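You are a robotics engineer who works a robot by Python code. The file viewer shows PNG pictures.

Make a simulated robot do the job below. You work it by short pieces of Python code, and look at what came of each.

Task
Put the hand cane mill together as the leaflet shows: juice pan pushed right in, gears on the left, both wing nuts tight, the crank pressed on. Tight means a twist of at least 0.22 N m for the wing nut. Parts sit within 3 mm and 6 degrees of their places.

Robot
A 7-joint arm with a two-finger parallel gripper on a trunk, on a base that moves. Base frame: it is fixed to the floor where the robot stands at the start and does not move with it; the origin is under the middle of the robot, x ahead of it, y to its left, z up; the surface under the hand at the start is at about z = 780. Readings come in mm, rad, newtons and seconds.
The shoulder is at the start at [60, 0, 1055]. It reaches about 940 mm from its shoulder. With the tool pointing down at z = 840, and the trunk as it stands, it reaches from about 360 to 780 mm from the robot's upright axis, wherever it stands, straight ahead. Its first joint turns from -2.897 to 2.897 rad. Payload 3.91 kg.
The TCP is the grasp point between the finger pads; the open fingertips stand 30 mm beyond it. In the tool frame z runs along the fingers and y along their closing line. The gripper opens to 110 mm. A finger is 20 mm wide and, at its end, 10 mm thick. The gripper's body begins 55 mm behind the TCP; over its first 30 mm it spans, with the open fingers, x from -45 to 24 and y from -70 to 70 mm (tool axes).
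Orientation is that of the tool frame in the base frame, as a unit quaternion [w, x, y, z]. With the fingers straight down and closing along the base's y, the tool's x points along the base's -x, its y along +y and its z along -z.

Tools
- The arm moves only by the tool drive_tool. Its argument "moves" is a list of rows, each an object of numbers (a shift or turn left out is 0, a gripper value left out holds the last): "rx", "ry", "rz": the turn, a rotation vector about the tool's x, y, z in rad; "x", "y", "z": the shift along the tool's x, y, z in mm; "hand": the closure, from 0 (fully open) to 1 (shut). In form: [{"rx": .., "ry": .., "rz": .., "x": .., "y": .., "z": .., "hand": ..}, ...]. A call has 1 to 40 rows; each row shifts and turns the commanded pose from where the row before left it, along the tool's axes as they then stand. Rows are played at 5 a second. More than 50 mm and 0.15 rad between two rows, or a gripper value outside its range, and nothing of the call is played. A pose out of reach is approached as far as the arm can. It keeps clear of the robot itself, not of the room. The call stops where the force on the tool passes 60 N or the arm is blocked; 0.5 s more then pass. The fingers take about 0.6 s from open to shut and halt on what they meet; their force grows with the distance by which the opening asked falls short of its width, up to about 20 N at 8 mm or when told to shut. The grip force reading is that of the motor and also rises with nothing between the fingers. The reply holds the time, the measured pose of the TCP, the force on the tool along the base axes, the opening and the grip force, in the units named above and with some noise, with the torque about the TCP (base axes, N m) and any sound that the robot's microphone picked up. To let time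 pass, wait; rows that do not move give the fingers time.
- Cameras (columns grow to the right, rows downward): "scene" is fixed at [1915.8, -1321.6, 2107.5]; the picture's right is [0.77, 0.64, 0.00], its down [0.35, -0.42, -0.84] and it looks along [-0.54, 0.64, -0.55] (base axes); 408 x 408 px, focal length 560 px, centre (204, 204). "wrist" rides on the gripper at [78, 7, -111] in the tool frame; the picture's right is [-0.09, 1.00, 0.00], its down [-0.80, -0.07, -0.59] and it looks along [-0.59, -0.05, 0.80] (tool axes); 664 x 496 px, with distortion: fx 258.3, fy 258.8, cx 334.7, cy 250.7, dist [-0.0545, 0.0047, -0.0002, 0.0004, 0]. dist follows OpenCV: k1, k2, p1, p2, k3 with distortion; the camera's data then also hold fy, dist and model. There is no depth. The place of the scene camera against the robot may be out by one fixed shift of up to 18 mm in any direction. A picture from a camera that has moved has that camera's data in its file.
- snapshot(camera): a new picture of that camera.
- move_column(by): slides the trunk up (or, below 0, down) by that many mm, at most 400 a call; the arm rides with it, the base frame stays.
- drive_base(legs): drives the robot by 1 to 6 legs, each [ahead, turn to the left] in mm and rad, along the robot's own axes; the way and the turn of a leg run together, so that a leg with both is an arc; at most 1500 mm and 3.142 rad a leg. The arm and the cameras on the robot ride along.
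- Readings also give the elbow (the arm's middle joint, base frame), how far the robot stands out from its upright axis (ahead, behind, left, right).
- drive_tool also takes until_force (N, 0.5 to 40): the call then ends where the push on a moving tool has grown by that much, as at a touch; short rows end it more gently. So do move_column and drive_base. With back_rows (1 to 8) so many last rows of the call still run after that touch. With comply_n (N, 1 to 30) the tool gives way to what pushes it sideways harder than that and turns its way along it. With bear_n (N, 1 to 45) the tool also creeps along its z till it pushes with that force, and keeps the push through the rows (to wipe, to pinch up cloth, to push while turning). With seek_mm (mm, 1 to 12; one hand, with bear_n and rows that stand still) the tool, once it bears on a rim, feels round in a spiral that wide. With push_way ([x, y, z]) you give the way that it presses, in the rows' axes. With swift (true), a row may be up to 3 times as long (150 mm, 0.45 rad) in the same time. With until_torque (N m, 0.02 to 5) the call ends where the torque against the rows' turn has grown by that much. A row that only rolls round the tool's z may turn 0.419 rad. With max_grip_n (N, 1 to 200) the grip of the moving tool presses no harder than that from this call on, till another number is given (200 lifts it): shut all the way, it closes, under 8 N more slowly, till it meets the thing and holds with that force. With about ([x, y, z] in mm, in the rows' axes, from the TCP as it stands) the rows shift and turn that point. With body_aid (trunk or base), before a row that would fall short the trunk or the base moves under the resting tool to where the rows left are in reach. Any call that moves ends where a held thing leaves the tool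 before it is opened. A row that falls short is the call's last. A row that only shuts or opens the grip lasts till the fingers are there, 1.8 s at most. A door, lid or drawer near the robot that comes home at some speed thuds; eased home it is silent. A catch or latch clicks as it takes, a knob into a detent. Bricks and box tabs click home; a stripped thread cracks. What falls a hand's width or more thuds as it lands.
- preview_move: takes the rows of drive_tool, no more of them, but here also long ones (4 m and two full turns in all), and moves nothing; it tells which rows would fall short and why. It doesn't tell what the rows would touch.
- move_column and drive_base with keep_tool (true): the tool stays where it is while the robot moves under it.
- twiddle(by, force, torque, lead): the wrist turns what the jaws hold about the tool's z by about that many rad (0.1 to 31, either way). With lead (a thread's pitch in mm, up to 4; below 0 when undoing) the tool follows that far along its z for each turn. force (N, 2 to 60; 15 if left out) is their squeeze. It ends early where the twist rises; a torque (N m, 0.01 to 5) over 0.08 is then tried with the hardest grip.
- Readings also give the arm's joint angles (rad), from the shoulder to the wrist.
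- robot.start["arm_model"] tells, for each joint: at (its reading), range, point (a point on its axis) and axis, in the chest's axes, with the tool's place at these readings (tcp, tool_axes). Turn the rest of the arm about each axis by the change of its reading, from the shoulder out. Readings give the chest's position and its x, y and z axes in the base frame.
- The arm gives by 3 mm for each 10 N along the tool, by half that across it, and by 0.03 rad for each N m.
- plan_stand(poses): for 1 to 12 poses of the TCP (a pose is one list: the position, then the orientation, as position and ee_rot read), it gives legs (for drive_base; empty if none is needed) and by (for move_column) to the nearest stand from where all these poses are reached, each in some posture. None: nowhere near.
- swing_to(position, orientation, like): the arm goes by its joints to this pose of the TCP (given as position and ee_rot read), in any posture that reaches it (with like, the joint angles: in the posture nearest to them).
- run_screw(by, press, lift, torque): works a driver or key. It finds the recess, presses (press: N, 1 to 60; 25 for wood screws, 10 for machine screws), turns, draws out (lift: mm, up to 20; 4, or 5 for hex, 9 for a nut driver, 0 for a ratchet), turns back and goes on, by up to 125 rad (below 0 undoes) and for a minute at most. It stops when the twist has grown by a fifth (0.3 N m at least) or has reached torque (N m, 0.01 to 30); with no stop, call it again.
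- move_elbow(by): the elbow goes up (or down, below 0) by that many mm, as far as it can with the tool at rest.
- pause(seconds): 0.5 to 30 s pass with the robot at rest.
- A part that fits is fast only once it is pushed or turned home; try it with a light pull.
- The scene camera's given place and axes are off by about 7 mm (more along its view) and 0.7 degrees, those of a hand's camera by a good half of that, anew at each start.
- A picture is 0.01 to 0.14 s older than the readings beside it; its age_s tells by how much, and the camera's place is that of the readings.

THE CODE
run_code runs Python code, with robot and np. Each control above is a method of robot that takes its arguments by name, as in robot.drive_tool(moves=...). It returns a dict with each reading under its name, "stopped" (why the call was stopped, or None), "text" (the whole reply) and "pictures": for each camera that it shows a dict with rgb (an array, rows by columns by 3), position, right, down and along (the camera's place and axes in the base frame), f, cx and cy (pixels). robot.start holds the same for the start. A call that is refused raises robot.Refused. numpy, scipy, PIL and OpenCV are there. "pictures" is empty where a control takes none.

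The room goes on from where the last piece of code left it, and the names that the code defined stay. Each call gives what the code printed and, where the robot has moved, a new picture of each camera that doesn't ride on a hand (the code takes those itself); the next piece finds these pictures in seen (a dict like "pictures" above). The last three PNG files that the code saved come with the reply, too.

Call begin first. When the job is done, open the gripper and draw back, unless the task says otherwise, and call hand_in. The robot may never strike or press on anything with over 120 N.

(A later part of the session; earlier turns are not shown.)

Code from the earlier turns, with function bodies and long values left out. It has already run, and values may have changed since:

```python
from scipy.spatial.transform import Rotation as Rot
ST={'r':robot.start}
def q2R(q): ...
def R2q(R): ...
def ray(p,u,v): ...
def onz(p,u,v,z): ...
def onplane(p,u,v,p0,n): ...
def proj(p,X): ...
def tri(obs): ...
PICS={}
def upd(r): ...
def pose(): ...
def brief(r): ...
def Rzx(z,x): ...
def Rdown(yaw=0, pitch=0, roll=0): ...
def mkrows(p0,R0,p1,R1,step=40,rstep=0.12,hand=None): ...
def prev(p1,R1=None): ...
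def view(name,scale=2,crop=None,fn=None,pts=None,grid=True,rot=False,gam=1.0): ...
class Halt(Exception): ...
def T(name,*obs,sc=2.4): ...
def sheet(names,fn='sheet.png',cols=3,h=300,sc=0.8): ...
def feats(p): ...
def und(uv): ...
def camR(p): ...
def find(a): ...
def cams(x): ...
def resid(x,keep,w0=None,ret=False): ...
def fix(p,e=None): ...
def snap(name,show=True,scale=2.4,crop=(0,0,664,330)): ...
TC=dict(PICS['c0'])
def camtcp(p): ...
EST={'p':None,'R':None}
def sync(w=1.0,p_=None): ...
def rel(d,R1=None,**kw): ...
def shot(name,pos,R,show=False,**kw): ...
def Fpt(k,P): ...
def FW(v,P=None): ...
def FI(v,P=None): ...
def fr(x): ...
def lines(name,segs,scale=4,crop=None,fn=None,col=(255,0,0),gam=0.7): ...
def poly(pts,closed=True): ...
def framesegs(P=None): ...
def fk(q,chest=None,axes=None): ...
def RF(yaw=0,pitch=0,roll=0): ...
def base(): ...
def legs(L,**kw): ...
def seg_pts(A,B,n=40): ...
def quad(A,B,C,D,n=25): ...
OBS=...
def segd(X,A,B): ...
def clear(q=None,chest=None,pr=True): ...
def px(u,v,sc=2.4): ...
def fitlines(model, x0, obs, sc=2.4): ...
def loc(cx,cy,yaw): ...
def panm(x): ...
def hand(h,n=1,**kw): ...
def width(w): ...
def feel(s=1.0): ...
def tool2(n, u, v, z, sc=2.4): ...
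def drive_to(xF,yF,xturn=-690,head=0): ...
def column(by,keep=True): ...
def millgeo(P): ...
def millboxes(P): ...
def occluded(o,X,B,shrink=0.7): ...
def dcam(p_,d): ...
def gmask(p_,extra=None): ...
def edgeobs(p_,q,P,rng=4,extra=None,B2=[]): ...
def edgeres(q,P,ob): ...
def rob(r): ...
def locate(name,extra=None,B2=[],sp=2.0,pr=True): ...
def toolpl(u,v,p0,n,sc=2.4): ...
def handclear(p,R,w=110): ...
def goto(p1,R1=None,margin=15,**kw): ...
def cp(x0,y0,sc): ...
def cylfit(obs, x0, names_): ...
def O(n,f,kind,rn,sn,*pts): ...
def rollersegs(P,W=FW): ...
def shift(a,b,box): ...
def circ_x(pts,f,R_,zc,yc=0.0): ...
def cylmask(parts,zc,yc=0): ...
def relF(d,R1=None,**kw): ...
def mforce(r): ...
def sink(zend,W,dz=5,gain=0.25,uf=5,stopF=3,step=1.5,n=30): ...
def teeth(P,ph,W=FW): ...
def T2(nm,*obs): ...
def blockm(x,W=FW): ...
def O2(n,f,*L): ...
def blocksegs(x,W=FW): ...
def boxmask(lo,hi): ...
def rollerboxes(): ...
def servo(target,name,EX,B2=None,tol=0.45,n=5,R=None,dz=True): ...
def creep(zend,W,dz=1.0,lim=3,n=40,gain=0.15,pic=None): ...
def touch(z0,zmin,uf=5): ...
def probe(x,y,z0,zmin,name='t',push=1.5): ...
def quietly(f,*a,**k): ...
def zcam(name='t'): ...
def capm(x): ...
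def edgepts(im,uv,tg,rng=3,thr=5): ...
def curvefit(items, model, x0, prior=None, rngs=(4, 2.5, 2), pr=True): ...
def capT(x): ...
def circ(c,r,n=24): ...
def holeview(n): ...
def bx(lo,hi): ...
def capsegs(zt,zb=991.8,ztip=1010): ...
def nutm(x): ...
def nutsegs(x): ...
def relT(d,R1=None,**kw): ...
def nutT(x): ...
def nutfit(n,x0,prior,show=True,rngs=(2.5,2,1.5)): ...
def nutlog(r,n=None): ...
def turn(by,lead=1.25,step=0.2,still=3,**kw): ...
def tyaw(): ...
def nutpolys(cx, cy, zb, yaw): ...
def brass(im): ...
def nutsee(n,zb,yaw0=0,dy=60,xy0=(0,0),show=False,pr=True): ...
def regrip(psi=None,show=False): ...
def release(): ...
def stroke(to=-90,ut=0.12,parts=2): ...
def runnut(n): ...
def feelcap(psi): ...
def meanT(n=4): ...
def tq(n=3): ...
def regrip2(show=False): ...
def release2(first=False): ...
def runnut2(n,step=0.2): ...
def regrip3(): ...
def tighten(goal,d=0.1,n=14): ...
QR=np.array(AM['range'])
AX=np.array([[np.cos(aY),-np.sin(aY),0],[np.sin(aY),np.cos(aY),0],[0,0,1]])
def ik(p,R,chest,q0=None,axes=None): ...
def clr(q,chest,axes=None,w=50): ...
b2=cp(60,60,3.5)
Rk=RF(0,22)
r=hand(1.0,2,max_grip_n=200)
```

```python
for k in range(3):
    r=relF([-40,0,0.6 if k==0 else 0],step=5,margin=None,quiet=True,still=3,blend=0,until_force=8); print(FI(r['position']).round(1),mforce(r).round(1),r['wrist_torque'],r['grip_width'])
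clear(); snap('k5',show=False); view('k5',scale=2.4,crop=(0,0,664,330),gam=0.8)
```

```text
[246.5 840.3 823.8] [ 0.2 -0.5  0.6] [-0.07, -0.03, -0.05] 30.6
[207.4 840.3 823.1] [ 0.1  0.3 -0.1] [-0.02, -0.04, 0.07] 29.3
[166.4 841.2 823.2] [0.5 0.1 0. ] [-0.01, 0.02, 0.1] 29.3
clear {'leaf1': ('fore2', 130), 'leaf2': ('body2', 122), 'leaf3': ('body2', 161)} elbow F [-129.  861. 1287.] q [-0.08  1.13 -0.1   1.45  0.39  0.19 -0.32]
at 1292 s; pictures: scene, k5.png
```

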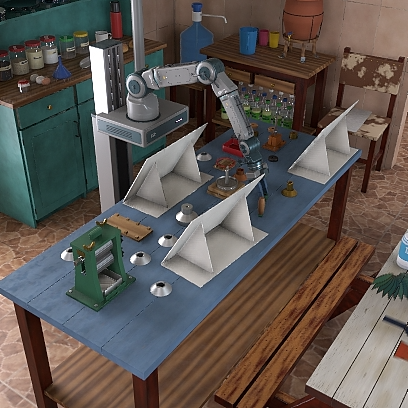

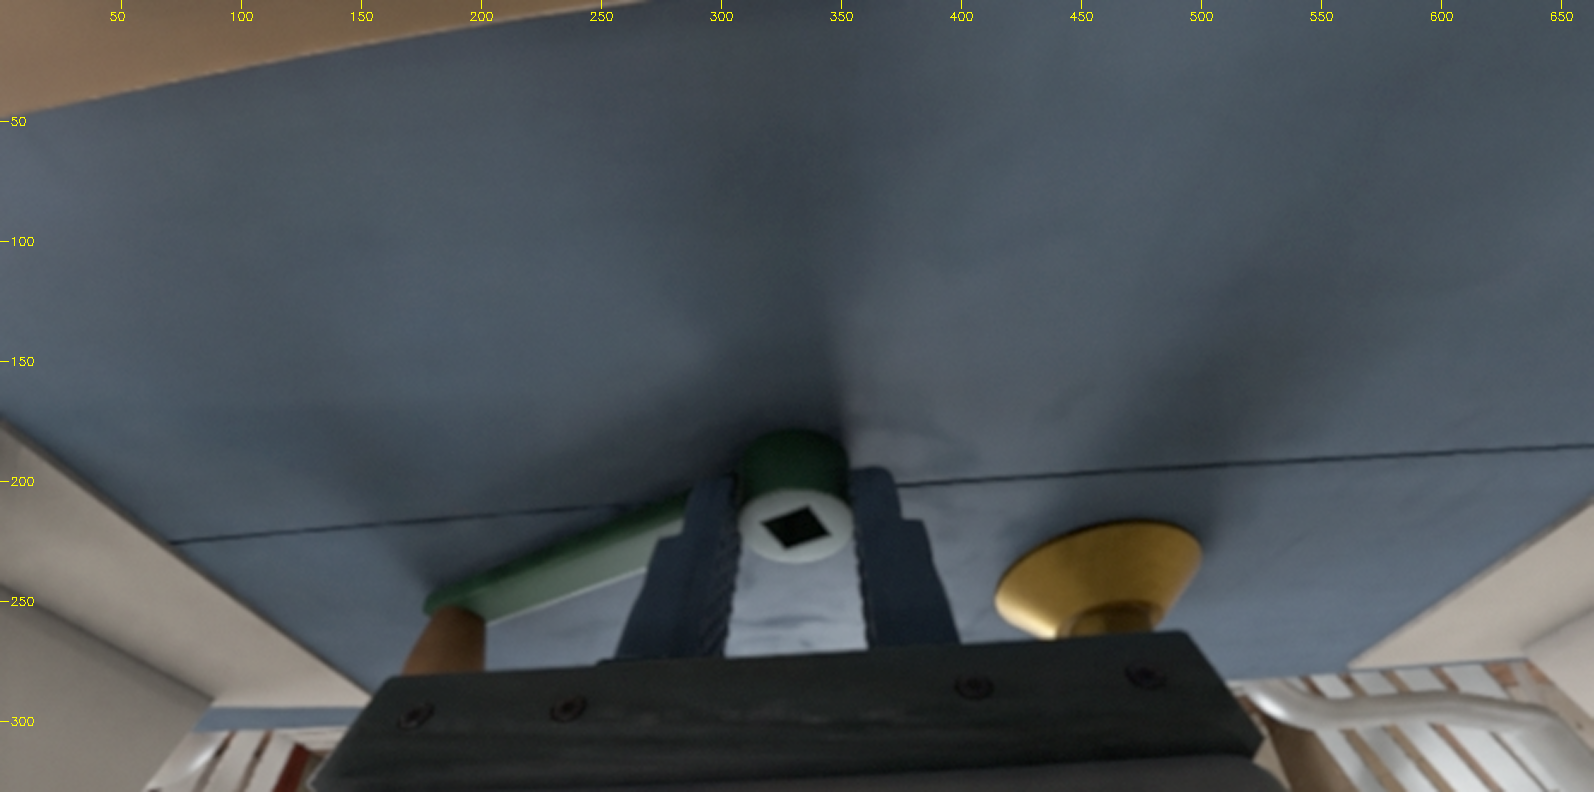

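```python
r=hand(width(46),2)
relF([0,0,50],step=12,margin=None,quiet=True,blend=0); sync()
goto(FW([174,842,880]),RF(0,0),step=20,quiet=True); clear()
def RM(roll=0):
    # tool z along +y_F, camera up, rolled about the tool's z by roll deg
    x_=np.array([0,0,1.]); z_=AX[:,1]; y_=np.cross(z_,x_); return np.c_[x_,y_,z_]@Rot.from_euler('z',roll,degrees=True).as_matrix()
print((AX.T@RF(-90,0)).round(2)); print((AX.T@RM(0)).round(2))
for bx_,by_,cz in[(-580,-100,1050),(-580,-250,1050),(-600,-330,1050),(-580,-250,950),(-580,0,1050),(-580,-250,1160)]:
    for roll in(22.5,-22.5):
        ch=FW([bx_,by_,cz]); best=None
        for q5 in(-1.5,1.5):
          for q7 in(-2,0,2):
            q,e=ik(FW([0,-108,952]),RM(roll),ch,[0.4,0.8,0,1.5,q5,1.4,q7])
            m=np.minimum(q-QR[:,0],QR[:,1]-q).min()
            if e<1 and q[5]>0 and(best is None or m>best[1]): best=(q,m)
        if best: print(bx_,by_,cz,roll,best[0].round(2),round(best[1],2),'elbow',FI(fk(best[0],ch,AX)[0][3]).round())
```

```text
t 1293.0 pos [814.8, 471.4, 824.3] q [0.192, -0.043, 0.98, 0.008] F [-0.4, 0.6, -0.2] T [0.02, -0.03, -0.02] w 46.3 gf 0.0 stop None
   > mean force: [0.24, 0.13, -0.31]
   > joints allow a turn about the tool's z of: [4.014, -4.014]
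clear {'leaf1': ('upper', 138), 'leaf2': ('body2', 119), 'leaf3': ('body2', 157)} elbow F [-123.  877. 1267.] q [-0.15  1.2  -0.29  1.06  0.34  0.94 -0.17]
[[ 0.  1.  0.]
 [ 1. -0.  0.]
 [ 0.  0. -1.]]
[[ 0.  1. -0.]
 [ 0. -0.  1.]
 [ 1.  0.  0.]]
-580 -100 1050 22.5 [0.49 1.   0.15 1.57 1.16 1.69 0.97] 0.32 elbow [-217. -256. 1223.]
-580 -100 1050 -22.5 [0.5  1.   0.17 1.57 1.15 1.68 0.19] 0.33 elbow [-219. -259. 1223.]
-580 -250 1050 22.5 [0.23 0.94 0.15 1.72 1.39 1.53 0.88] 0.48 elbow [-198. -320. 1243.]
-580 -250 1050 -22.5 [0.24 0.94 0.16 1.72 1.38 1.53 0.1 ] 0.48 elbow [-198. -322. 1243.]
-600 -330 1050 22.5 [0.08 0.97 0.16 1.66 1.51 1.45 0.92] 0.55 elbow [-206. -352. 1235.]
-600 -330 1050 -22.5 [0.09 0.97 0.16 1.66 1.51 1.45 0.13] 0.56 elbow [-206. -352. 1234.]
-580 -250 950 22.5 [0.21 0.74 0.12 1.76 1.43 1.58 1.05] 0.43 elbow [-243. -305. 1207.]
-580 -250 950 -22.5 [0.22 0.74 0.13 1.76 1.42 1.58 0.26] 0.43 elbow [-243. -306. 1207.]
-580 0 1050 22.5 [0.64 1.09 0.15 1.36 1.05 1.83 1.06] 0.18 elbow [-232. -206. 1194.]
-580 0 1050 -22.5 [0.65 1.09 0.17 1.36 1.04 1.82 0.28] 0.19 elbow [-234. -208. 1193.]
-580 -250 1160 22.5 [0.26 1.2  0.19 1.6  1.33 1.47 0.77] 0.53 elbow [-163. -338. 1263.]
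-580 -250 1160 -22.5 [ 0.27  1.2   0.2   1.6   1.32  1.46 -0.01] 0.54 elbow [-164. -341. 1263.]
at 1296 s; pictures: scene
```

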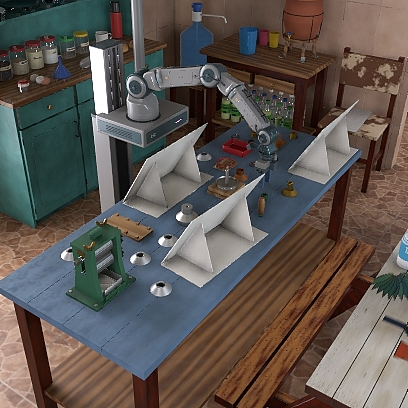

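```python
goto(FW([174,842,880]),RF(-90,0),step=20,quiet=True,still=1); clear()
r=upd(robot.move_elbow(by=30.)); sync(); clear()
goto(FW([174,842,850]),RF(-90,0),step=15,quiet=True,still=3); clear()
snap('k6',show=False); view('k6',scale=6,crop=(240,130,440,290),gam=0.7)
```

```text
clear {'leaf1': ('upper', 128), 'leaf2': ('body2', 162), 'leaf3': ('cam', 141)} elbow F [-126.  919. 1249.] q [-0.28  1.25 -0.58  1.06  0.67  1.    1.25]
clear {'leaf1': ('upper', 137), 'leaf2': ('body2', 161), 'leaf3': ('cam', 142)} elbow F [-124.  885. 1265.] q [-0.17  1.2  -0.33  1.06  0.38  0.94  1.38]
clear {'leaf1': ('upper', 122), 'leaf2': ('body2', 160), 'leaf3': ('cam', 142)} elbow F [-119.  884. 1246.] q [-0.16  1.25 -0.32  1.04  0.39  0.9   1.39]
at 1301 s; pictures: scene, k6.png
```

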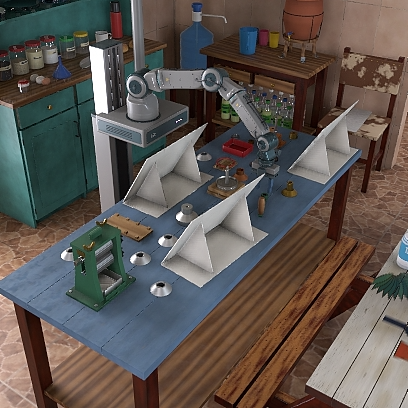

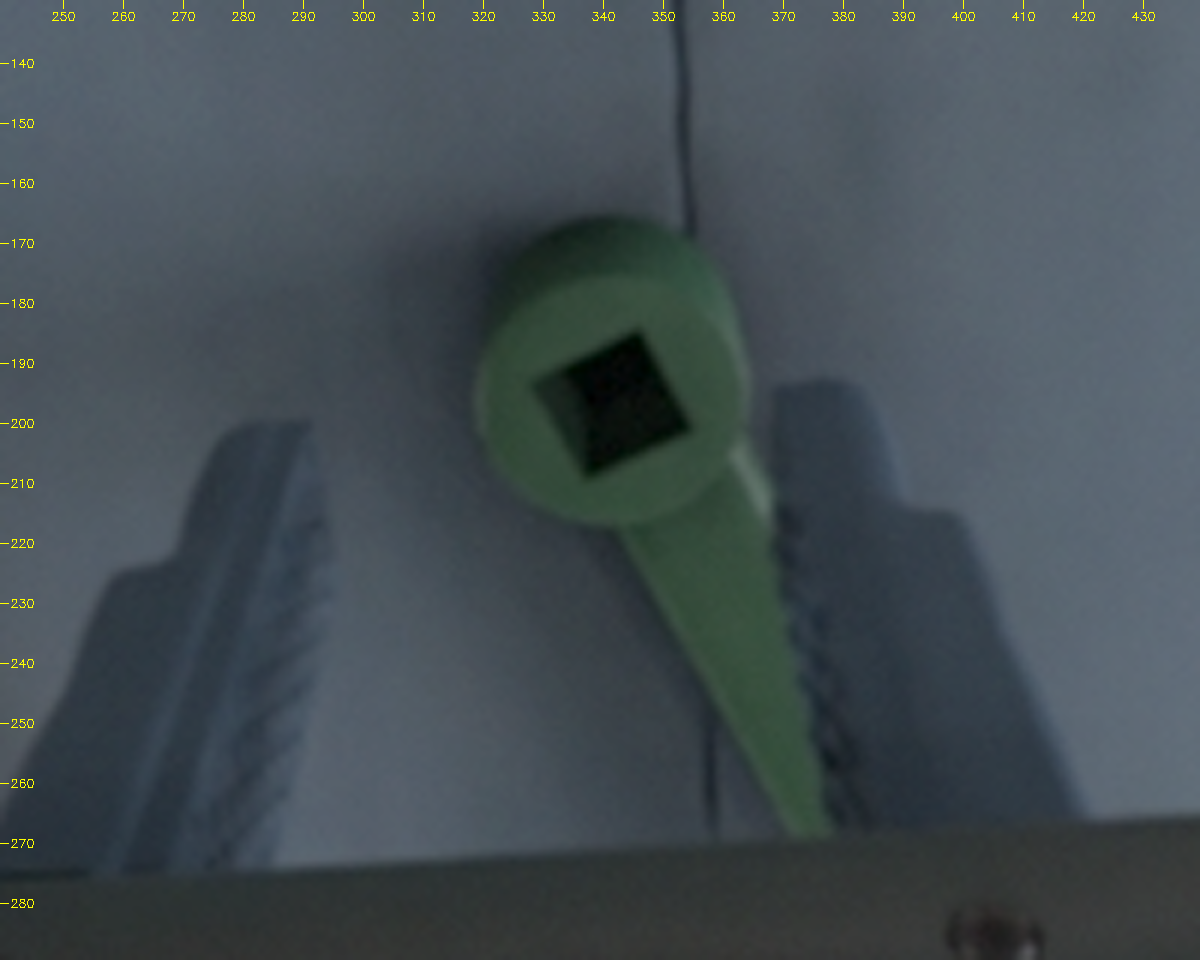

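```python
def hubT(x):
    cx,cy,zt,yaw,rb,hs,tx,ty=x
    Rm=(Rot.from_rotvec(np.radians([tx,ty,0]))*Rot.from_euler('z',yaw,degrees=True)).as_matrix(); P=lambda A:np.array([cx,cy,zt])+np.array(A,float)@Rm.T
    arc=lambda a,b,n,r,z=0:P(np.c_[r*np.cos(np.radians(np.linspace(a,b,n))),r*np.sin(np.radians(np.linspace(a,b,n))),np.full(n,z)])
    s=np.linspace(-hs+1.5,hs-1.5,8); o=np.ones(8)*hs
    D=dict(s1=P(np.c_[o,s,0*s]),s2=P(np.c_[-o,s,0*s]),s3=P(np.c_[s,o,0*s]),s4=P(np.c_[s,-o,0*s]),top=arc(-30,70,12,rb),far=arc(230,280,8,rb),base=arc(-25,65,12,rb,21))
    D['arm']=P(np.linspace([-22,-9.9,13],[-75,-9.4,13],20))
    return D
def hubfit(n,x0,prior,keys=('s1','s2','s3','s4','top','far'),show=True,rngs=(2.5,2,1.5)):
    x=curvefit([(TC,PICS[n]['rgb'],k) for k in keys],hubT,x0,prior=prior,rngs=rngs)
    if show:
        p_=dict(TC); p_['rgb']=PICS[n]['rgb']; M=hubT(x); S=[s for k in M for s in zip(M[k][:-1],M[k][1:])]
        lines(p_,S,scale=8,crop=(275,155,395,280),fn=n+'_o.png')
    return x
b6=cp(240,130,6); C=np.array([onz(TC,*b6(*uv),49) for uv in[(528,385),(640,330),(693,428),(587,480)]]); print(C.round(1))
d=C[1]-C[0]+C[2]-C[3]; print(np.degrees(np.arctan2(d[1],d[0]))-90)
xh=hubfit('k6',[*C.mean(0)[:2],49,np.degrees(np.arctan2(d[1],d[0]))-90,15.7,6.7,0,0],[3,3,.01,5,1,1,.01,.01])
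```

```text
[[ 2.9 -2.3 49. ]
 [ 8.6 11.  49. ]
 [-4.  16.5 49. ]
 [-9.8  3.6 49. ]]
-23.560373870861056
fit [ -0.49   7.17  49.   -23.06  15.66   7.1   -0.     0.  ] med 0.08 n 58
at 1301 s; pictures: k6_o.png
```

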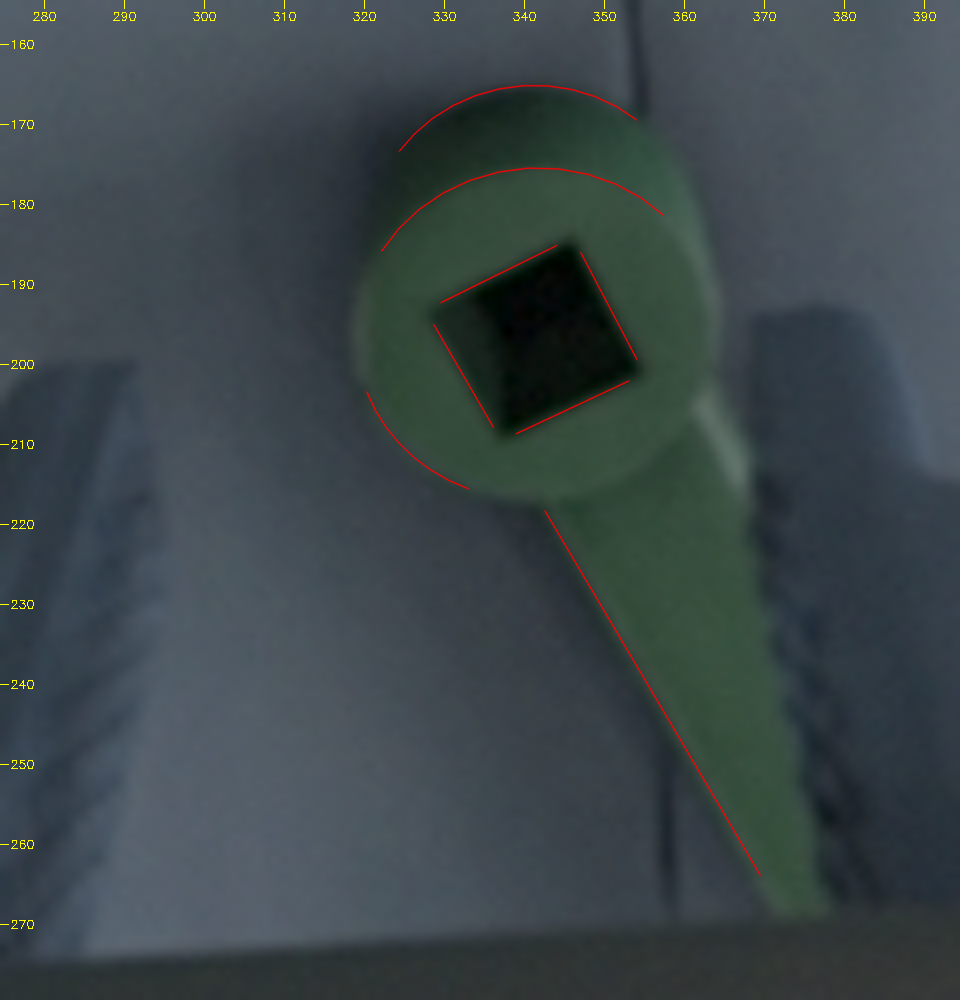

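```python
Rc=EST['R']@Rot.from_euler('z',-0.5,degrees=True).as_matrix()
relT([xh[0]+3.5,xh[1],0],Rc,margin=None,quiet=True,blend=0,hand=width(44),still=1)
relF([0,0,-22],step=6,margin=None,quiet=True,still=2,blend=0,until_force=4)
snap('k7',show=False); x=hubfit('k7',[-3.5,0,27,-22.5,15.66,7.1,0,0],[3,3,.01,5,.05,.05,.01,.01],show=False,rngs=(4,2.5,1.5))
relT([x[0]+3.5,x[1],0],margin=None,quiet=True,blend=0)
relF([0,0,-13],step=4,margin=None,quiet=True,still=2,blend=0,until_force=4)
for k in range(10):
    r=relF([0,0,-1],margin=None,quiet=True,still=3,blend=0); F=mforce(r); print(FI(r['position']).round(1),F.round(1))
    if F[2]>1.5: break
clear(); snap('k8',show=False); xh8=hubfit('k8',[-3.5,0,10,-22.5,15.66,7.1,0,0],[3,3,.01,5,.5,.5,.01,.01],rngs=(4,2.5,1.5))
```

```text
fit [ -2.81  -0.28  27.   -22.68  15.66   7.11  -0.    -0.  ] med 0.1 n 55
[180.9 846.4 814.7] [-0.2 -0.1 -0.2]
[180.3 845.8 811. ] [ 0.  -0.2  0. ]
[180.3 845.8 811. ] [-0.2  0.  -0.1]
[180.  846.3 810.7] [ 0.1 -0.   0.3]
[180.1 845.6 810.2] [0.2 0.3 0.2]
[180.1 845.6 810.2] [-0.6 -0.   2.7]
clear {'leaf1': ('upper', 90), 'leaf2': ('body2', 164), 'leaf3': ('cam', 137)} elbow F [-112.  882. 1208.] q [-0.15  1.36 -0.31  0.94  0.4   0.89  1.4 ]
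fit [ -4.71  -0.23  10.   -22.62  15.55   7.21  -0.    -0.  ] med 0.09 n 56
at 1310 s; pictures: scene, k8_o.png
```

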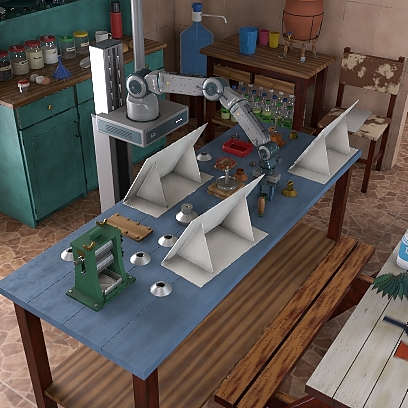

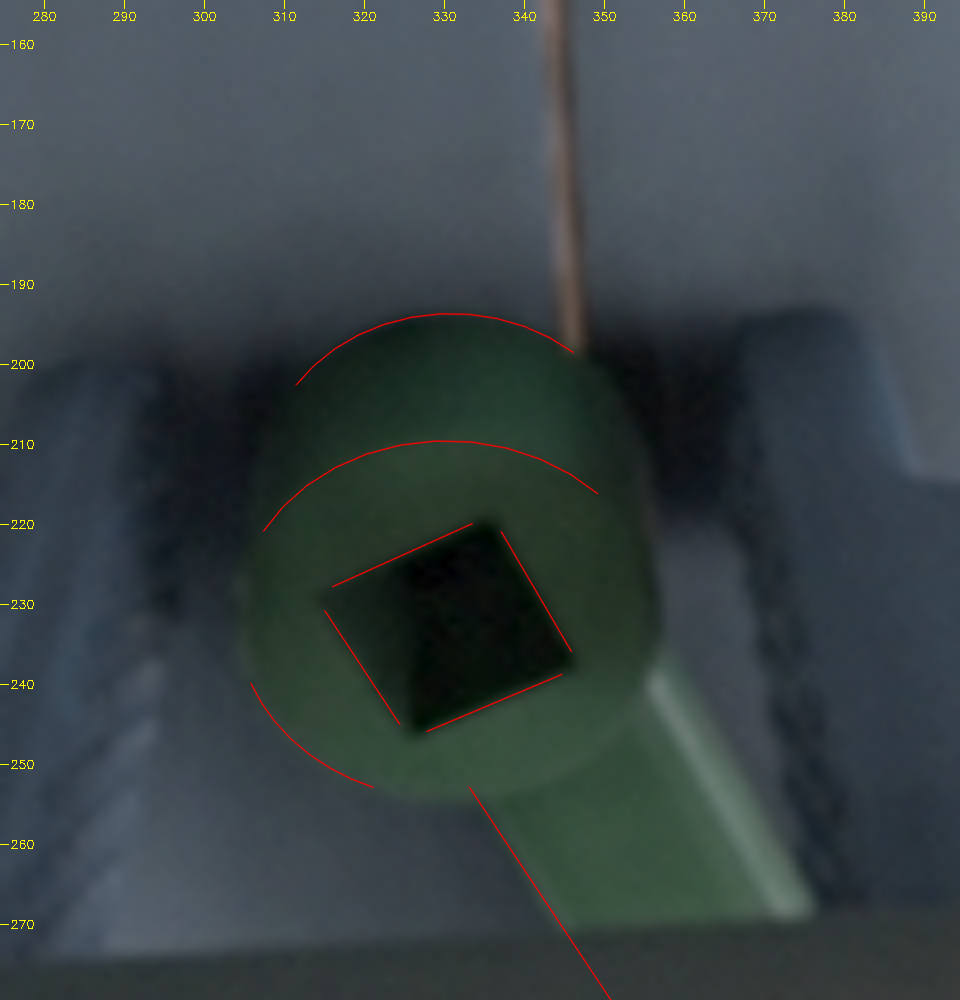

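```python
r=relT([-1.0,-0.1,-2.4],margin=None,quiet=True,blend=0,still=3); print(FI(r['position']).round(1),mforce(r).round(1))
r=hand(1.0,2,max_grip_n=6); r=hand(1.0,2,max_grip_n=200)
snap('k9',show=False); xh9=hubfit('k9',[-3.7,0,11.5,-22.5,15.55,7.2,0,0],[3,3,.01,5,.05,.05,.01,.01],show=False,keys=('s1','s2','s3','s4','top'))
r=relF([0,0,8],step=2,margin=None,blend=0,still=3)
snap('k10',show=False); print(shift('k9','k10',(312,212,350,250)),shift('k9','k10',(340,245,372,262)))
r=feel(4); snap('k11',show=False); print(shift('k10','k11',(312,212,350,250)),shift('k10','k11',(340,245,372,262)))
view('k9',scale=8,crop=(275,155,395,280),gam=0.7); view('k11',scale=8,crop=(275,155,395,280),gam=0.7)
```

```text
[181.2 844.3 811.4] [-0.   0.5  0. ]
t 1313.3 pos [827.1, 476.6, 811.7] q [0.0, 0.675, 0.738, 0.0] F [-1.2, -1.3, 0.6] T [-0.02, -0.03, -0.03] w 29.6 gf 5.5 stop None
   > mean force: [-0.35, -0.12, 0.07]
   > joints allow a turn about the tool's z of: [1.745, -4.887]
t 1314.0 pos [827.1, 476.6, 811.7] q [0.0, 0.675, 0.738, 0.0] F [0.3, -1.3, 0.5] T [0.05, 0.02, 0.0] w 29.2 gf 19.4 stop None
   > mean force: [-0.32, -0.23, 0.18]
   > joints allow a turn about the tool's z of: [1.745, -4.887]
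fit [ -3.97  -0.04  11.5  -22.42  15.55   7.21  -0.     0.  ] med 0.08 n 46
t 1315.5 pos [827.1, 476.1, 818.5] q [-0.001, 0.675, 0.738, 0.001] F [0.4, -0.1, -2.3] T [0.1, 0.04, -0.03] w 29.2 gf 20.0 stop None
   > mean force: [0.29, -0.16, -2.3]
   > joints allow a turn about the tool's z of: [1.745, -4.887]
(0.17, 1.18, 0.909) (-0.11, -0.07, 0.933)
pos [827.2, 476.2, 818.5] F(mill) [180.5 844.9 818.5] ['mean force: [0.05, -0.16, -2.01]'] T [0.09, 0.07, -0.04] w 29.2 gf 20.1
(0.05, -0.03, 0.992) (0.04, -0.05, 0.965)
at 1320 s; pictures: scene, k9.png, k11.png
```

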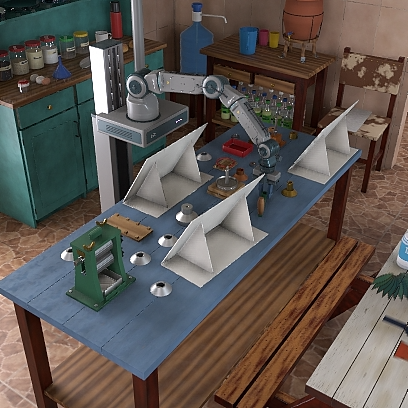

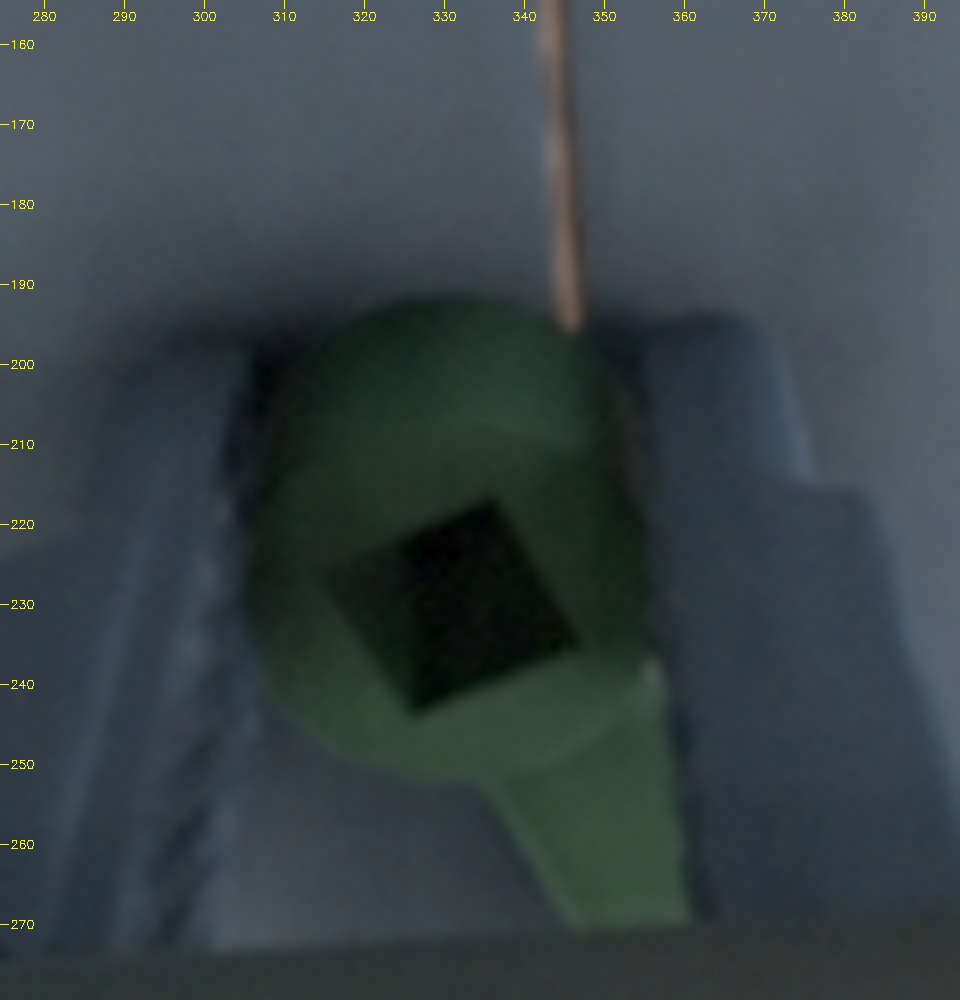

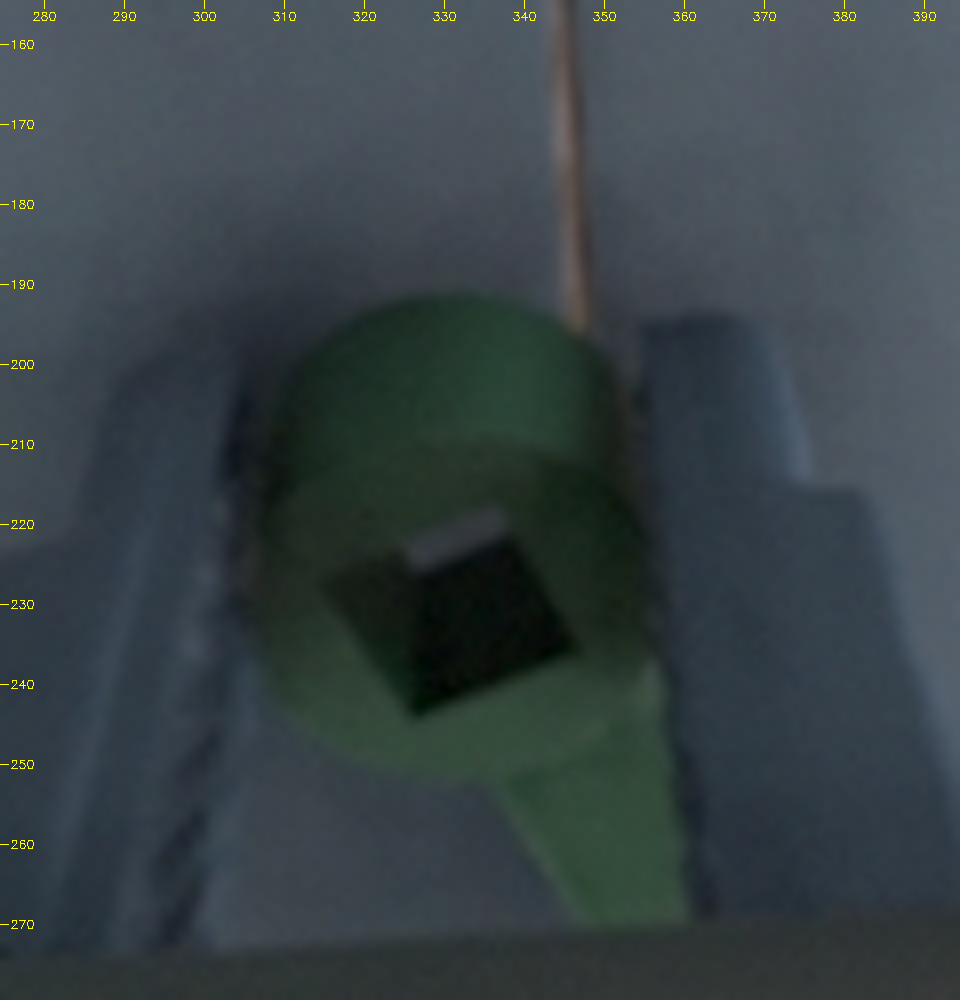

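```python
def hubT(x):
    cx,cy,zt,yaw,rb,hs,tx,ty=x[:8]; aw,az=(x[8],x[9]) if len(x)>8 else (AW,AZ)
    Rm=(Rot.from_rotvec(np.radians([tx,ty,0]))*Rot.from_euler('z',yaw,degrees=True)).as_matrix(); P=lambda A:np.array([cx,cy,zt])+np.array(A,float)@Rm.T
    arc=lambda a,b,n,r,z=0:P(np.c_[r*np.cos(np.radians(np.linspace(a,b,n))),r*np.sin(np.radians(np.linspace(a,b,n))),np.full(n,z)])
    s=np.linspace(-hs+1.5,hs-1.5,8); o=np.ones(8)*hs
    D=dict(s1=P(np.c_[o,s,0*s]),s2=P(np.c_[-o,s,0*s]),s3=P(np.c_[s,o,0*s]),s4=P(np.c_[s,-o,0*s]),top=arc(-30,70,12,rb),far=arc(215,265,8,rb),base=arc(-20,60,12,rb,HH))
    D['arm']=P(np.linspace([-27,-aw,az],[-42,-aw,az],10))
    return D
AW,AZ,HH=9.9,13,21
KS=('s1','s2','s3','s4','far','base','arm')
x9=hubfit('k9',[*xh9,9.9,13],[3,3,.01,5,.3,.05,.01,.01,1,.01],keys=KS,show=False); AW=x9[8]
PR=[3,3,1.5,2,.01,.01,1,8]
x11=hubfit('k11',x9[:8],PR,keys=KS,show=False)
r=relF([0,0,15],step=3,margin=None,blend=0,still=3)
snap('k12',show=False); x12=hubfit('k12',x11,PR,keys=KS)
r=feel(2)
```

```text
fit [ -3.87   0.01  11.5  -22.18  15.71   7.21  -0.     0.     9.84  13.  ] med 0.1 n 71
fit [ -4.55   0.01  11.71 -22.4   15.71   7.21  -0.23   2.94] med 0.16 n 69
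t 1321.2 pos [826.7, 475.8, 834.9] q [-0.001, 0.675, 0.738, 0.001] F [0.0, 1.2, -1.5] T [0.13, 0.11, -0.02] w 29.2 gf 19.6 stop None
   > mean force: [0.2, -0.45, -2.21]
   > joints allow a turn about the tool's z of: [1.745, -5.061]
fit [ -6.17   0.01  12.25 -23.21  15.71   7.21  -0.4   10.07] med 0.1 n 70
pos [826.7, 475.8, 834.9] F(mill) [180.  844.6 834.9] ['mean force: [0.22, -0.37, -2.24]'] T [0.12, 0.09, -0.03] w 29.1 gf 20.2
at 1323 s; pictures: scene, k12_o.png
```

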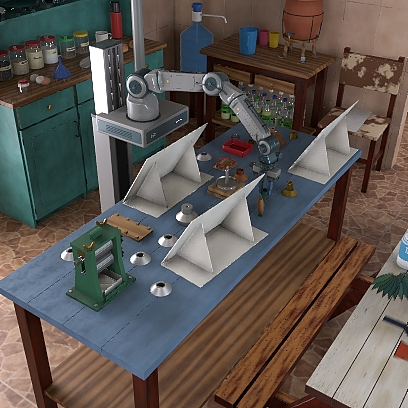

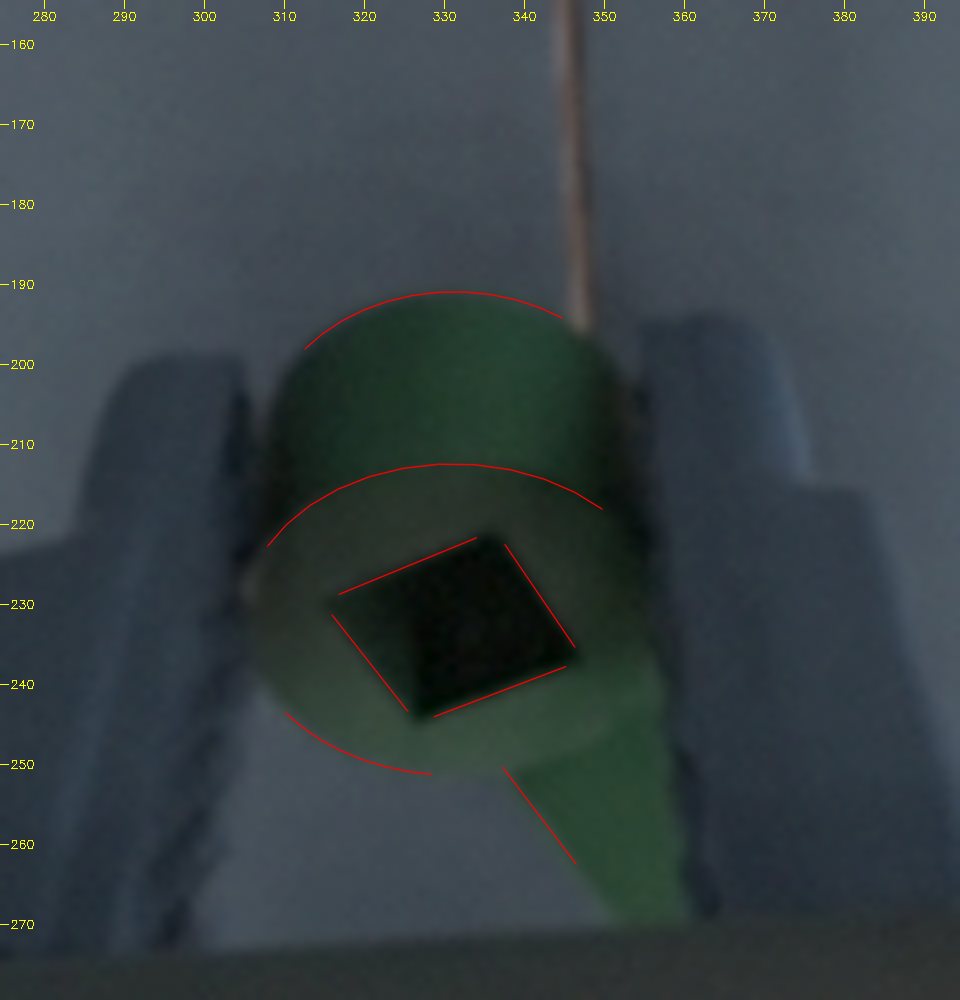

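```python
G=np.array([-4.2,0,22.3]); Rc0=EST['R'].copy(); G0=FI(EST['p']+Rc0@G); ZT=G0[2]-23.2-10.3; print(G0,ZT)
def standpose(th,xy,dz=0):
    R_=Rc0@Rot.from_euler('y',th,degrees=True).as_matrix(); t=np.radians(th)
    g=FW([xy[0],xy[1],ZT+138*np.sin(t)+10.3*np.cos(t)+dz]); return g-R_@G,R_
PLAN=[(10,G0[:2],0),(20,(172,862),0),(30,(162,885),0),(40,(155,908),0),(50,(150,930),0),(60,(150,945),0),(66,(150,950),30),(78,(145,955),110),(90,(130,950),230)]
SP=FW(np.array([[10,795,z] for z in range(800,905,10)],float)); OBS['spindle']=SP
OBS['bcone']=FW(np.array([[240+r_*np.cos(a),945+r_*np.sin(a),z] for r_,z in[(38,783),(25,800),(12,820),(12,850)] for a in np.linspace(0,6.28,12)]))
ch=np.array(ST['r']['chest position']); q=np.array(ST['r']['joint angles']); axs=np.array(ST['r']['chest axes']).T
for th,xy,dz in PLAN:
    p_,R_=standpose(th,xy,dz); q,e=ik(p_,R_,ch,q,axs); P,_=fk(q,ch,axs)
    far=FI(p_+R_@np.array([-4-148*0.924,148*0.383,32]))
    print(th,FI(p_).round(),round(e,1),q.round(2),clr(q,ch,axs,30),'wrist',FI(P[5]).round(),'far end',far.round())
```

```text
[180.03  840.427 812.26 ] 778.76
10 [180. 841. 836.] 0.0 [ 0.03  1.29 -0.04  0.98  0.28  0.9   1.35] ((('leaf1', 'upper'), 109), ('bcone', 'fing', 60)) wrist [ 180.  805. 1037.] far end [238. 708. 780.]
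20 [172. 858. 858.] 0.0 [0.08 1.24 0.01 1.04 0.42 0.94 1.23] ((('leaf1', 'upper'), 124), ('bcone', 'fing', 60)) wrist [ 173.  788. 1051.] far end [230. 737. 780.]
30 [162. 877. 878.] 0.0 [0.1  1.21 0.02 1.1  0.61 0.99 1.09] ((('leaf2', 'fore2'), 120), ('bcone', 'fing', 49)) wrist [ 163.  775. 1056.] far end [219. 772. 780.]
40 [155. 897. 895.] 0.0 [0.12 1.2  0.02 1.13 0.79 1.07 0.97] ((('leaf2', 'fore2'), 114), ('bcone', 'fing', 50)) wrist [ 156.  765. 1052.] far end [212. 810. 780.]
50 [150. 916. 909.] 0.0 [0.13 1.21 0.02 1.14 0.95 1.17 0.87] ((('leaf2', 'fore2'), 108), ('spindle', 'body2', 54)) wrist [ 151.  759. 1040.] far end [207. 850. 780.]
60 [150. 928. 918.] 0.0 [0.14 1.25 0.02 1.11 1.09 1.29 0.81] ((('leaf2', 'fore2'), 96), ('spindle', 'body2', 52)) wrist [ 151.  750. 1021.] far end [207. 886. 780.]
66 [150. 931. 952.] 0.0 [0.15 1.23 0.01 1.12 1.16 1.37 0.8 ] ((('leaf2', 'fore2'), 95), ('leaf2', 'wrist', 64)) wrist [ 151.  744. 1035.] far end [207. 904. 810.]
78 [ 145.  934. 1035.] 0.0 [0.17 1.14 0.02 1.18 1.29 1.54 0.81] ((('leaf2', 'fore2'), 103), ('leaf2', 'wrist', 73)) wrist [ 147.  734. 1077.] far end [202. 936. 890.]
90 [ 130.  928. 1151.] 0.0 [0.19 0.97 0.01 1.29 1.44 1.71 0.87] ((('leaf2', 'fore2'), 137), ('leaf2', 'wrist', 106)) wrist [ 132.  723. 1151.] far end [ 187.  960. 1010.]
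at 1323 s; pictures: none, as the robot has not moved
```

```python
PLAN=[(10,G0[:2],0),(20,(170,858),0),(30,(160,878),0),(40,(150,898),0),(50,(144,914),0),(60,(140,925),0)]
xs=x12.copy()
def hubtrack(n,guess=None,show=False):
    global xs
    best=None
    for ty in ([xs[7]] if guess is None else guess):
        x0=xs.copy(); x0[7]=ty; x0[0]=G[0]-10.5*np.sin(np.radians(ty)); x0[2]=G[2]-10.5*np.cos(np.radians(ty))
        x=curvefit([(TC,PICS[n]['rgb'],k) for k in KS],hubT,x0,prior=PR,rngs=(3,2,1.5),pr=False)
        M=hubT(x); sc=0
        for k in KS:
            uv=proj(TC,M[k]); tg=np.gradient(uv,axis=0); tg/=np.linalg.norm(tg,axis=1)[:,None]; ok,e,nr=edgepts(PICS[n]['rgb'],uv,tg,1.5); sc+=(ok*(np.linalg.norm(e-uv,axis=1)<0.5)).sum()
        if best is None or sc>best[0]: best=(sc,x)
    xs=best[1]; print('  hub',xs.round(2),'score',best[0])
    if show:
        p_=dict(TC); p_['rgb']=PICS[n]['rgb']; M=hubT(xs); S=[s for k in M for s in zip(M[k][:-1],M[k][1:])]
        lines(p_,S,scale=8,crop=(275,155,395,280),fn=n+'_o.png')
    return xs
def standstep(th,xy,dz):
    p_,R_=standpose(th,xy,dz)
    r=goto(p_,R_,step=4,rstep=0.025,margin=None,quiet=True,still=3,blend=0.3,until_force=8)
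    print(th,FI(r['position']).round(1),mforce(r).round(1),r['wrist_torque'],r['grip_width'])
    snap('k13',show=False); return hubtrack('k13',[-5,0,5,10],show=True)
for th,xy,dz in PLAN[:3]: standstep(th,xy,dz)
clear()
```

```text
10 [180.6 841.1 836.1] [-0.9  0.6  0.1] [-0.13, 0.01, -0.14] 29.1
  hub [ -4.47  -0.02  12.01 -22.95  15.71   7.21  -0.58   0.89] score 61
20 [169.2 853.1 858.7] [-0.1 -0.6 -0.5] [-0.08, 0.01, 0.01] 29.1
  hub [ -4.43  -0.03  12.06 -23.18  15.71   7.21  -0.72  -0.27] score 60
30 [159.5 870.8 878.1] [-0.4 -0.6 -0.5] [-0.09, 0.0, -0.01] 29.1
  hub [ -4.42  -0.08  12.08 -22.7   15.71   7.21  -0.73  -1.07] score 58
clear {'leaf1': ('upper', 136), 'leaf2': ('fore2', 116), 'leaf3': ('cam', 179), 'spindle': ('body2', 66), 'bcone': ('body', 112)} elbow F [-123.  795. 1265.] q [0.11 1.2  0.01 1.11 0.62 0.99 1.07]
at 1330 s; pictures: scene, k13_o.png
```

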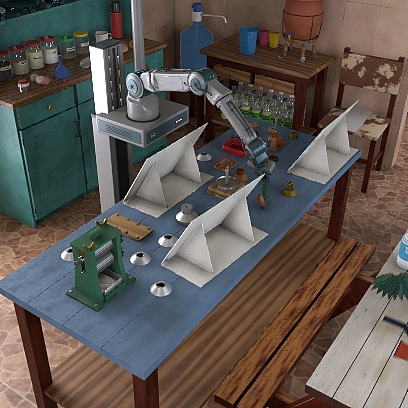

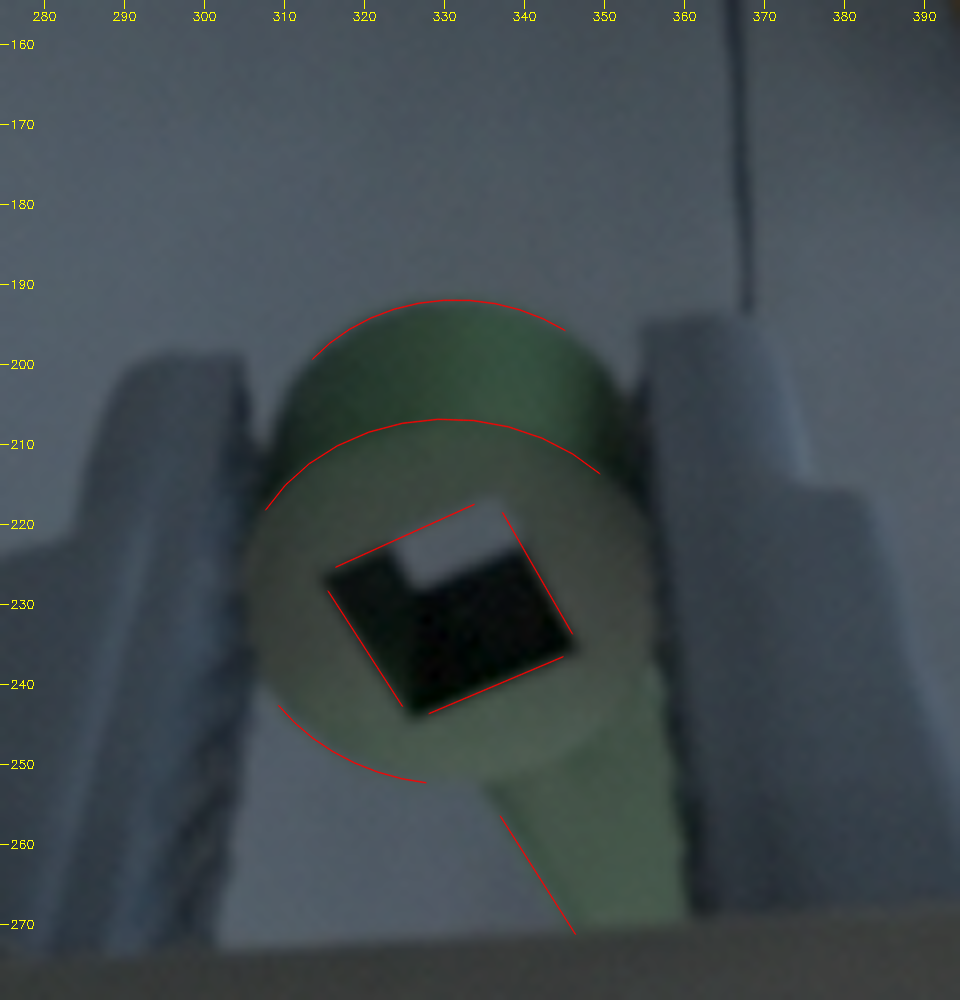

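```python
for (th,xy,_),dz in zip(PLAN[3:],(2,5,14)): standstep(th,xy,dz)
clear(); r=feel(2); snap('k14',show=False); hubtrack('k14'); view('k14',scale=2,crop=(0,0,664,330),gam=0.8)
```

```text
40 [150.9 884.7 897.9] [ 0.2 -0.2 -1.2] [-0.01, 0.01, 0.01] 29.1
  hub [ -4.39  -0.04  11.86 -22.64  15.71   7.21  -0.59  -0.84] score 58
50 [144.4 899.4 912.5] [-0.1 -0.4 -2.3] [0.12, 0.07, -0.04] 29.1
  hub [ -4.51  -0.03  11.84 -22.66  15.71   7.21  -0.58  -0.41] score 61
60 [139.3 908.8 931.7] [-0.  -0.4 -3. ] [0.06, 0.09, -0.02] 29.2
  hub [ -6.85   0.02  12.35 -22.55  15.71   7.21  -0.62   9.18] score 60
clear {'leaf1': ('upper', 131), 'leaf2': ('fore2', 91), 'spindle': ('body2', 53), 'bcone': ('body', 120)} elbow F [-133.  730. 1256.] q [0.32 1.23 0.28 1.17 0.83 1.18 0.87]
pos [780.4, 536.1, 931.7] F(mill) [139.2 908.7 931.7] ['mean force: [-0.17, -0.11, -2.05]'] T [0.03, 0.05, -0.01] w 29.1 gf 19.6
  hub [ -6.82   0.06  12.27 -22.58  15.71   7.22  -0.66   9.2 ] score 58
at 1339 s; pictures: scene, k13_o.png, k14.png
```

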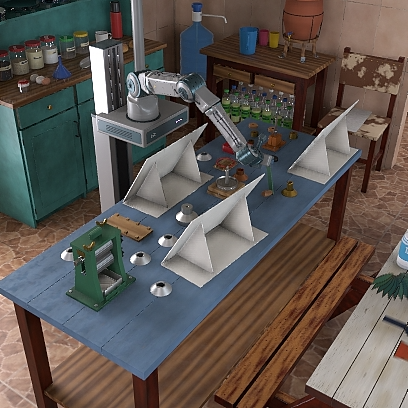

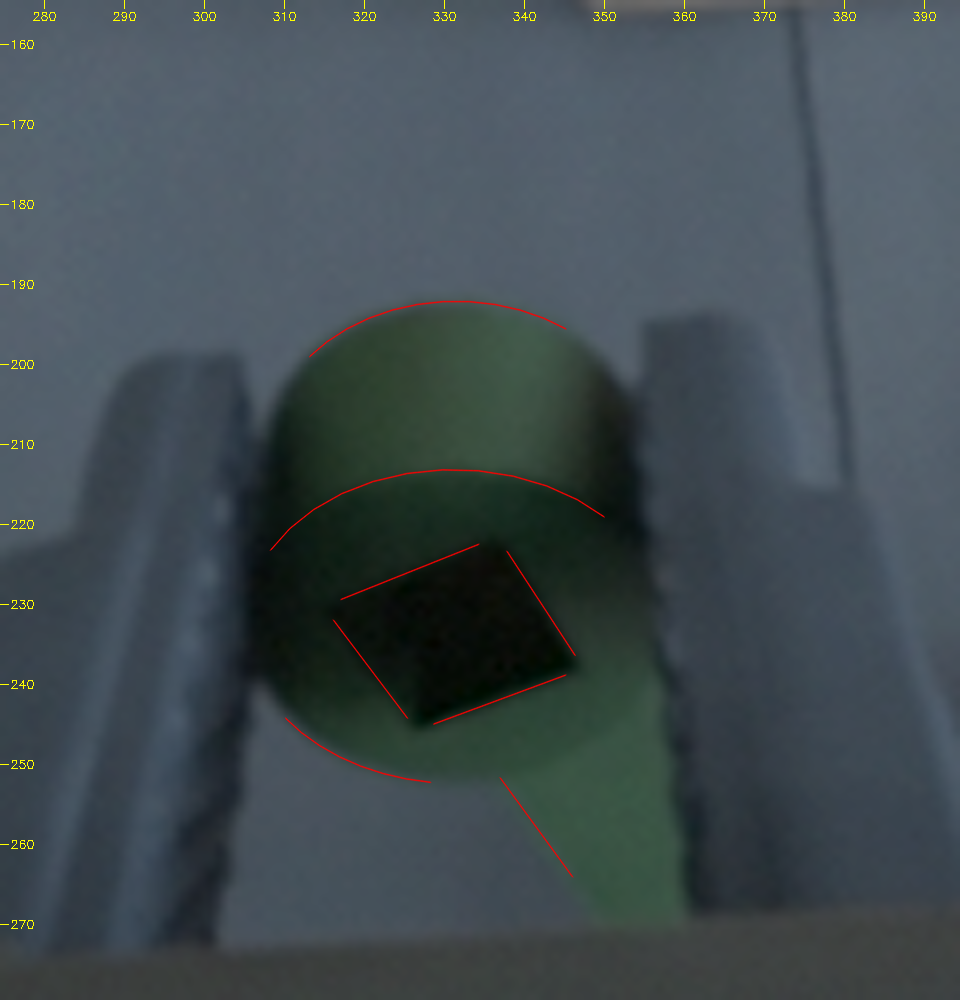

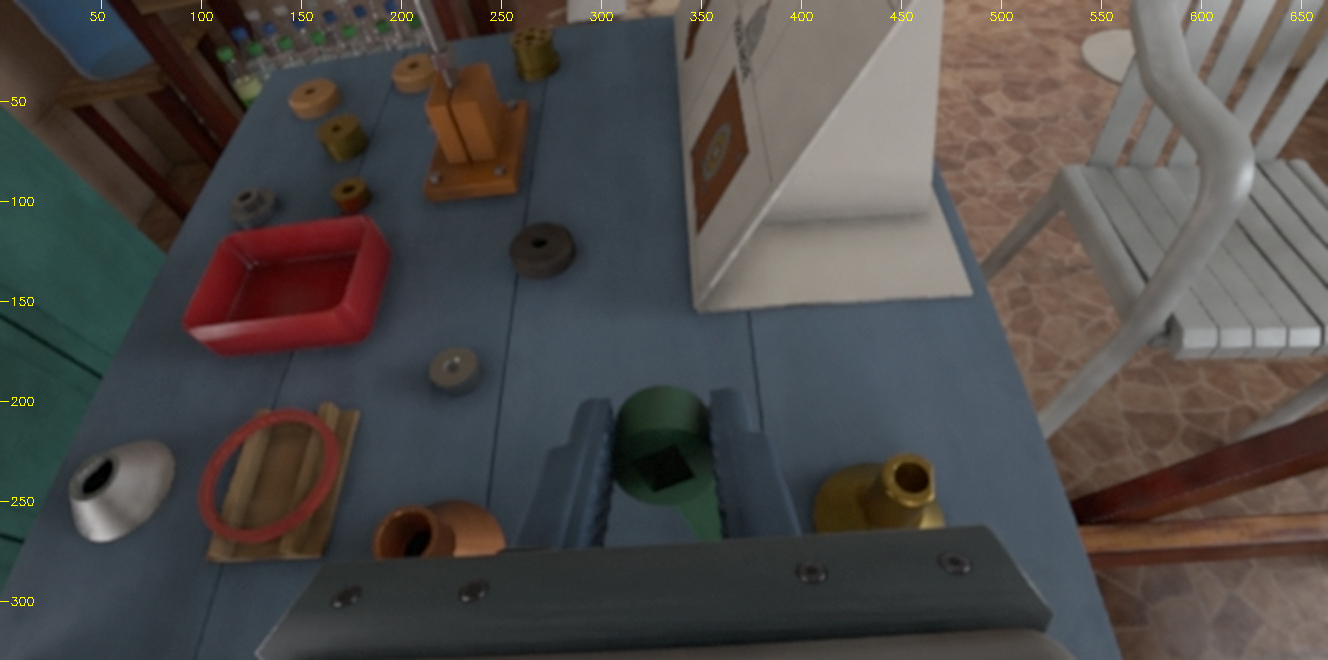

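```python
standstep(70,(140,928),35)
standstep(80,(135,935),100); clear()
p_,R_=standpose(80,(100,940),320); prev(p_,R_)
q,e=ik(p_,R_,np.array(ST['r']['chest position']),ST['r']['joint angles']); print(q.round(2),e)
p2=FW([-60,935,FI(p_)[2]+15]); q,e=ik(p2,R_,np.array(ST['r']['chest position']),q); print(q.round(2),e,FI(p2))
```

```text
70 [140.7 909.2 959. ] [-0.4  0.  -3.1] [0.02, 0.12, 0.02] 29.1
  hub [ -6.81   0.04  12.1  -22.33  15.71   7.22  -0.77   9.49] score 59
80 [ 133.3  912.7 1024. ] [ 0.2  0.1 -3.1] [0.0, 0.15, -0.01] 29.1
  hub [ -6.82   0.1   12.   -22.22  15.71   7.22  -0.8    9.66] score 56
clear {'leaf1': ('fore1', 143), 'leaf2': ('fore2', 91), 'spindle': ('body2', 100), 'bcone': ('body', 164)} elbow F [-148.  697. 1267.] q [0.43 1.2  0.44 1.2  0.96 1.37 0.87]
every row is in reach
[0.24 0.72 0.07 1.37 1.28 1.63 1.03] 0.00023199006140109447
[0.24 0.34 0.01 1.99 1.28 1.62 0.78] 0.00042440135787978085 [ -60.     935.    1259.461]
at 1345 s; pictures: scene, k13_o.png
```

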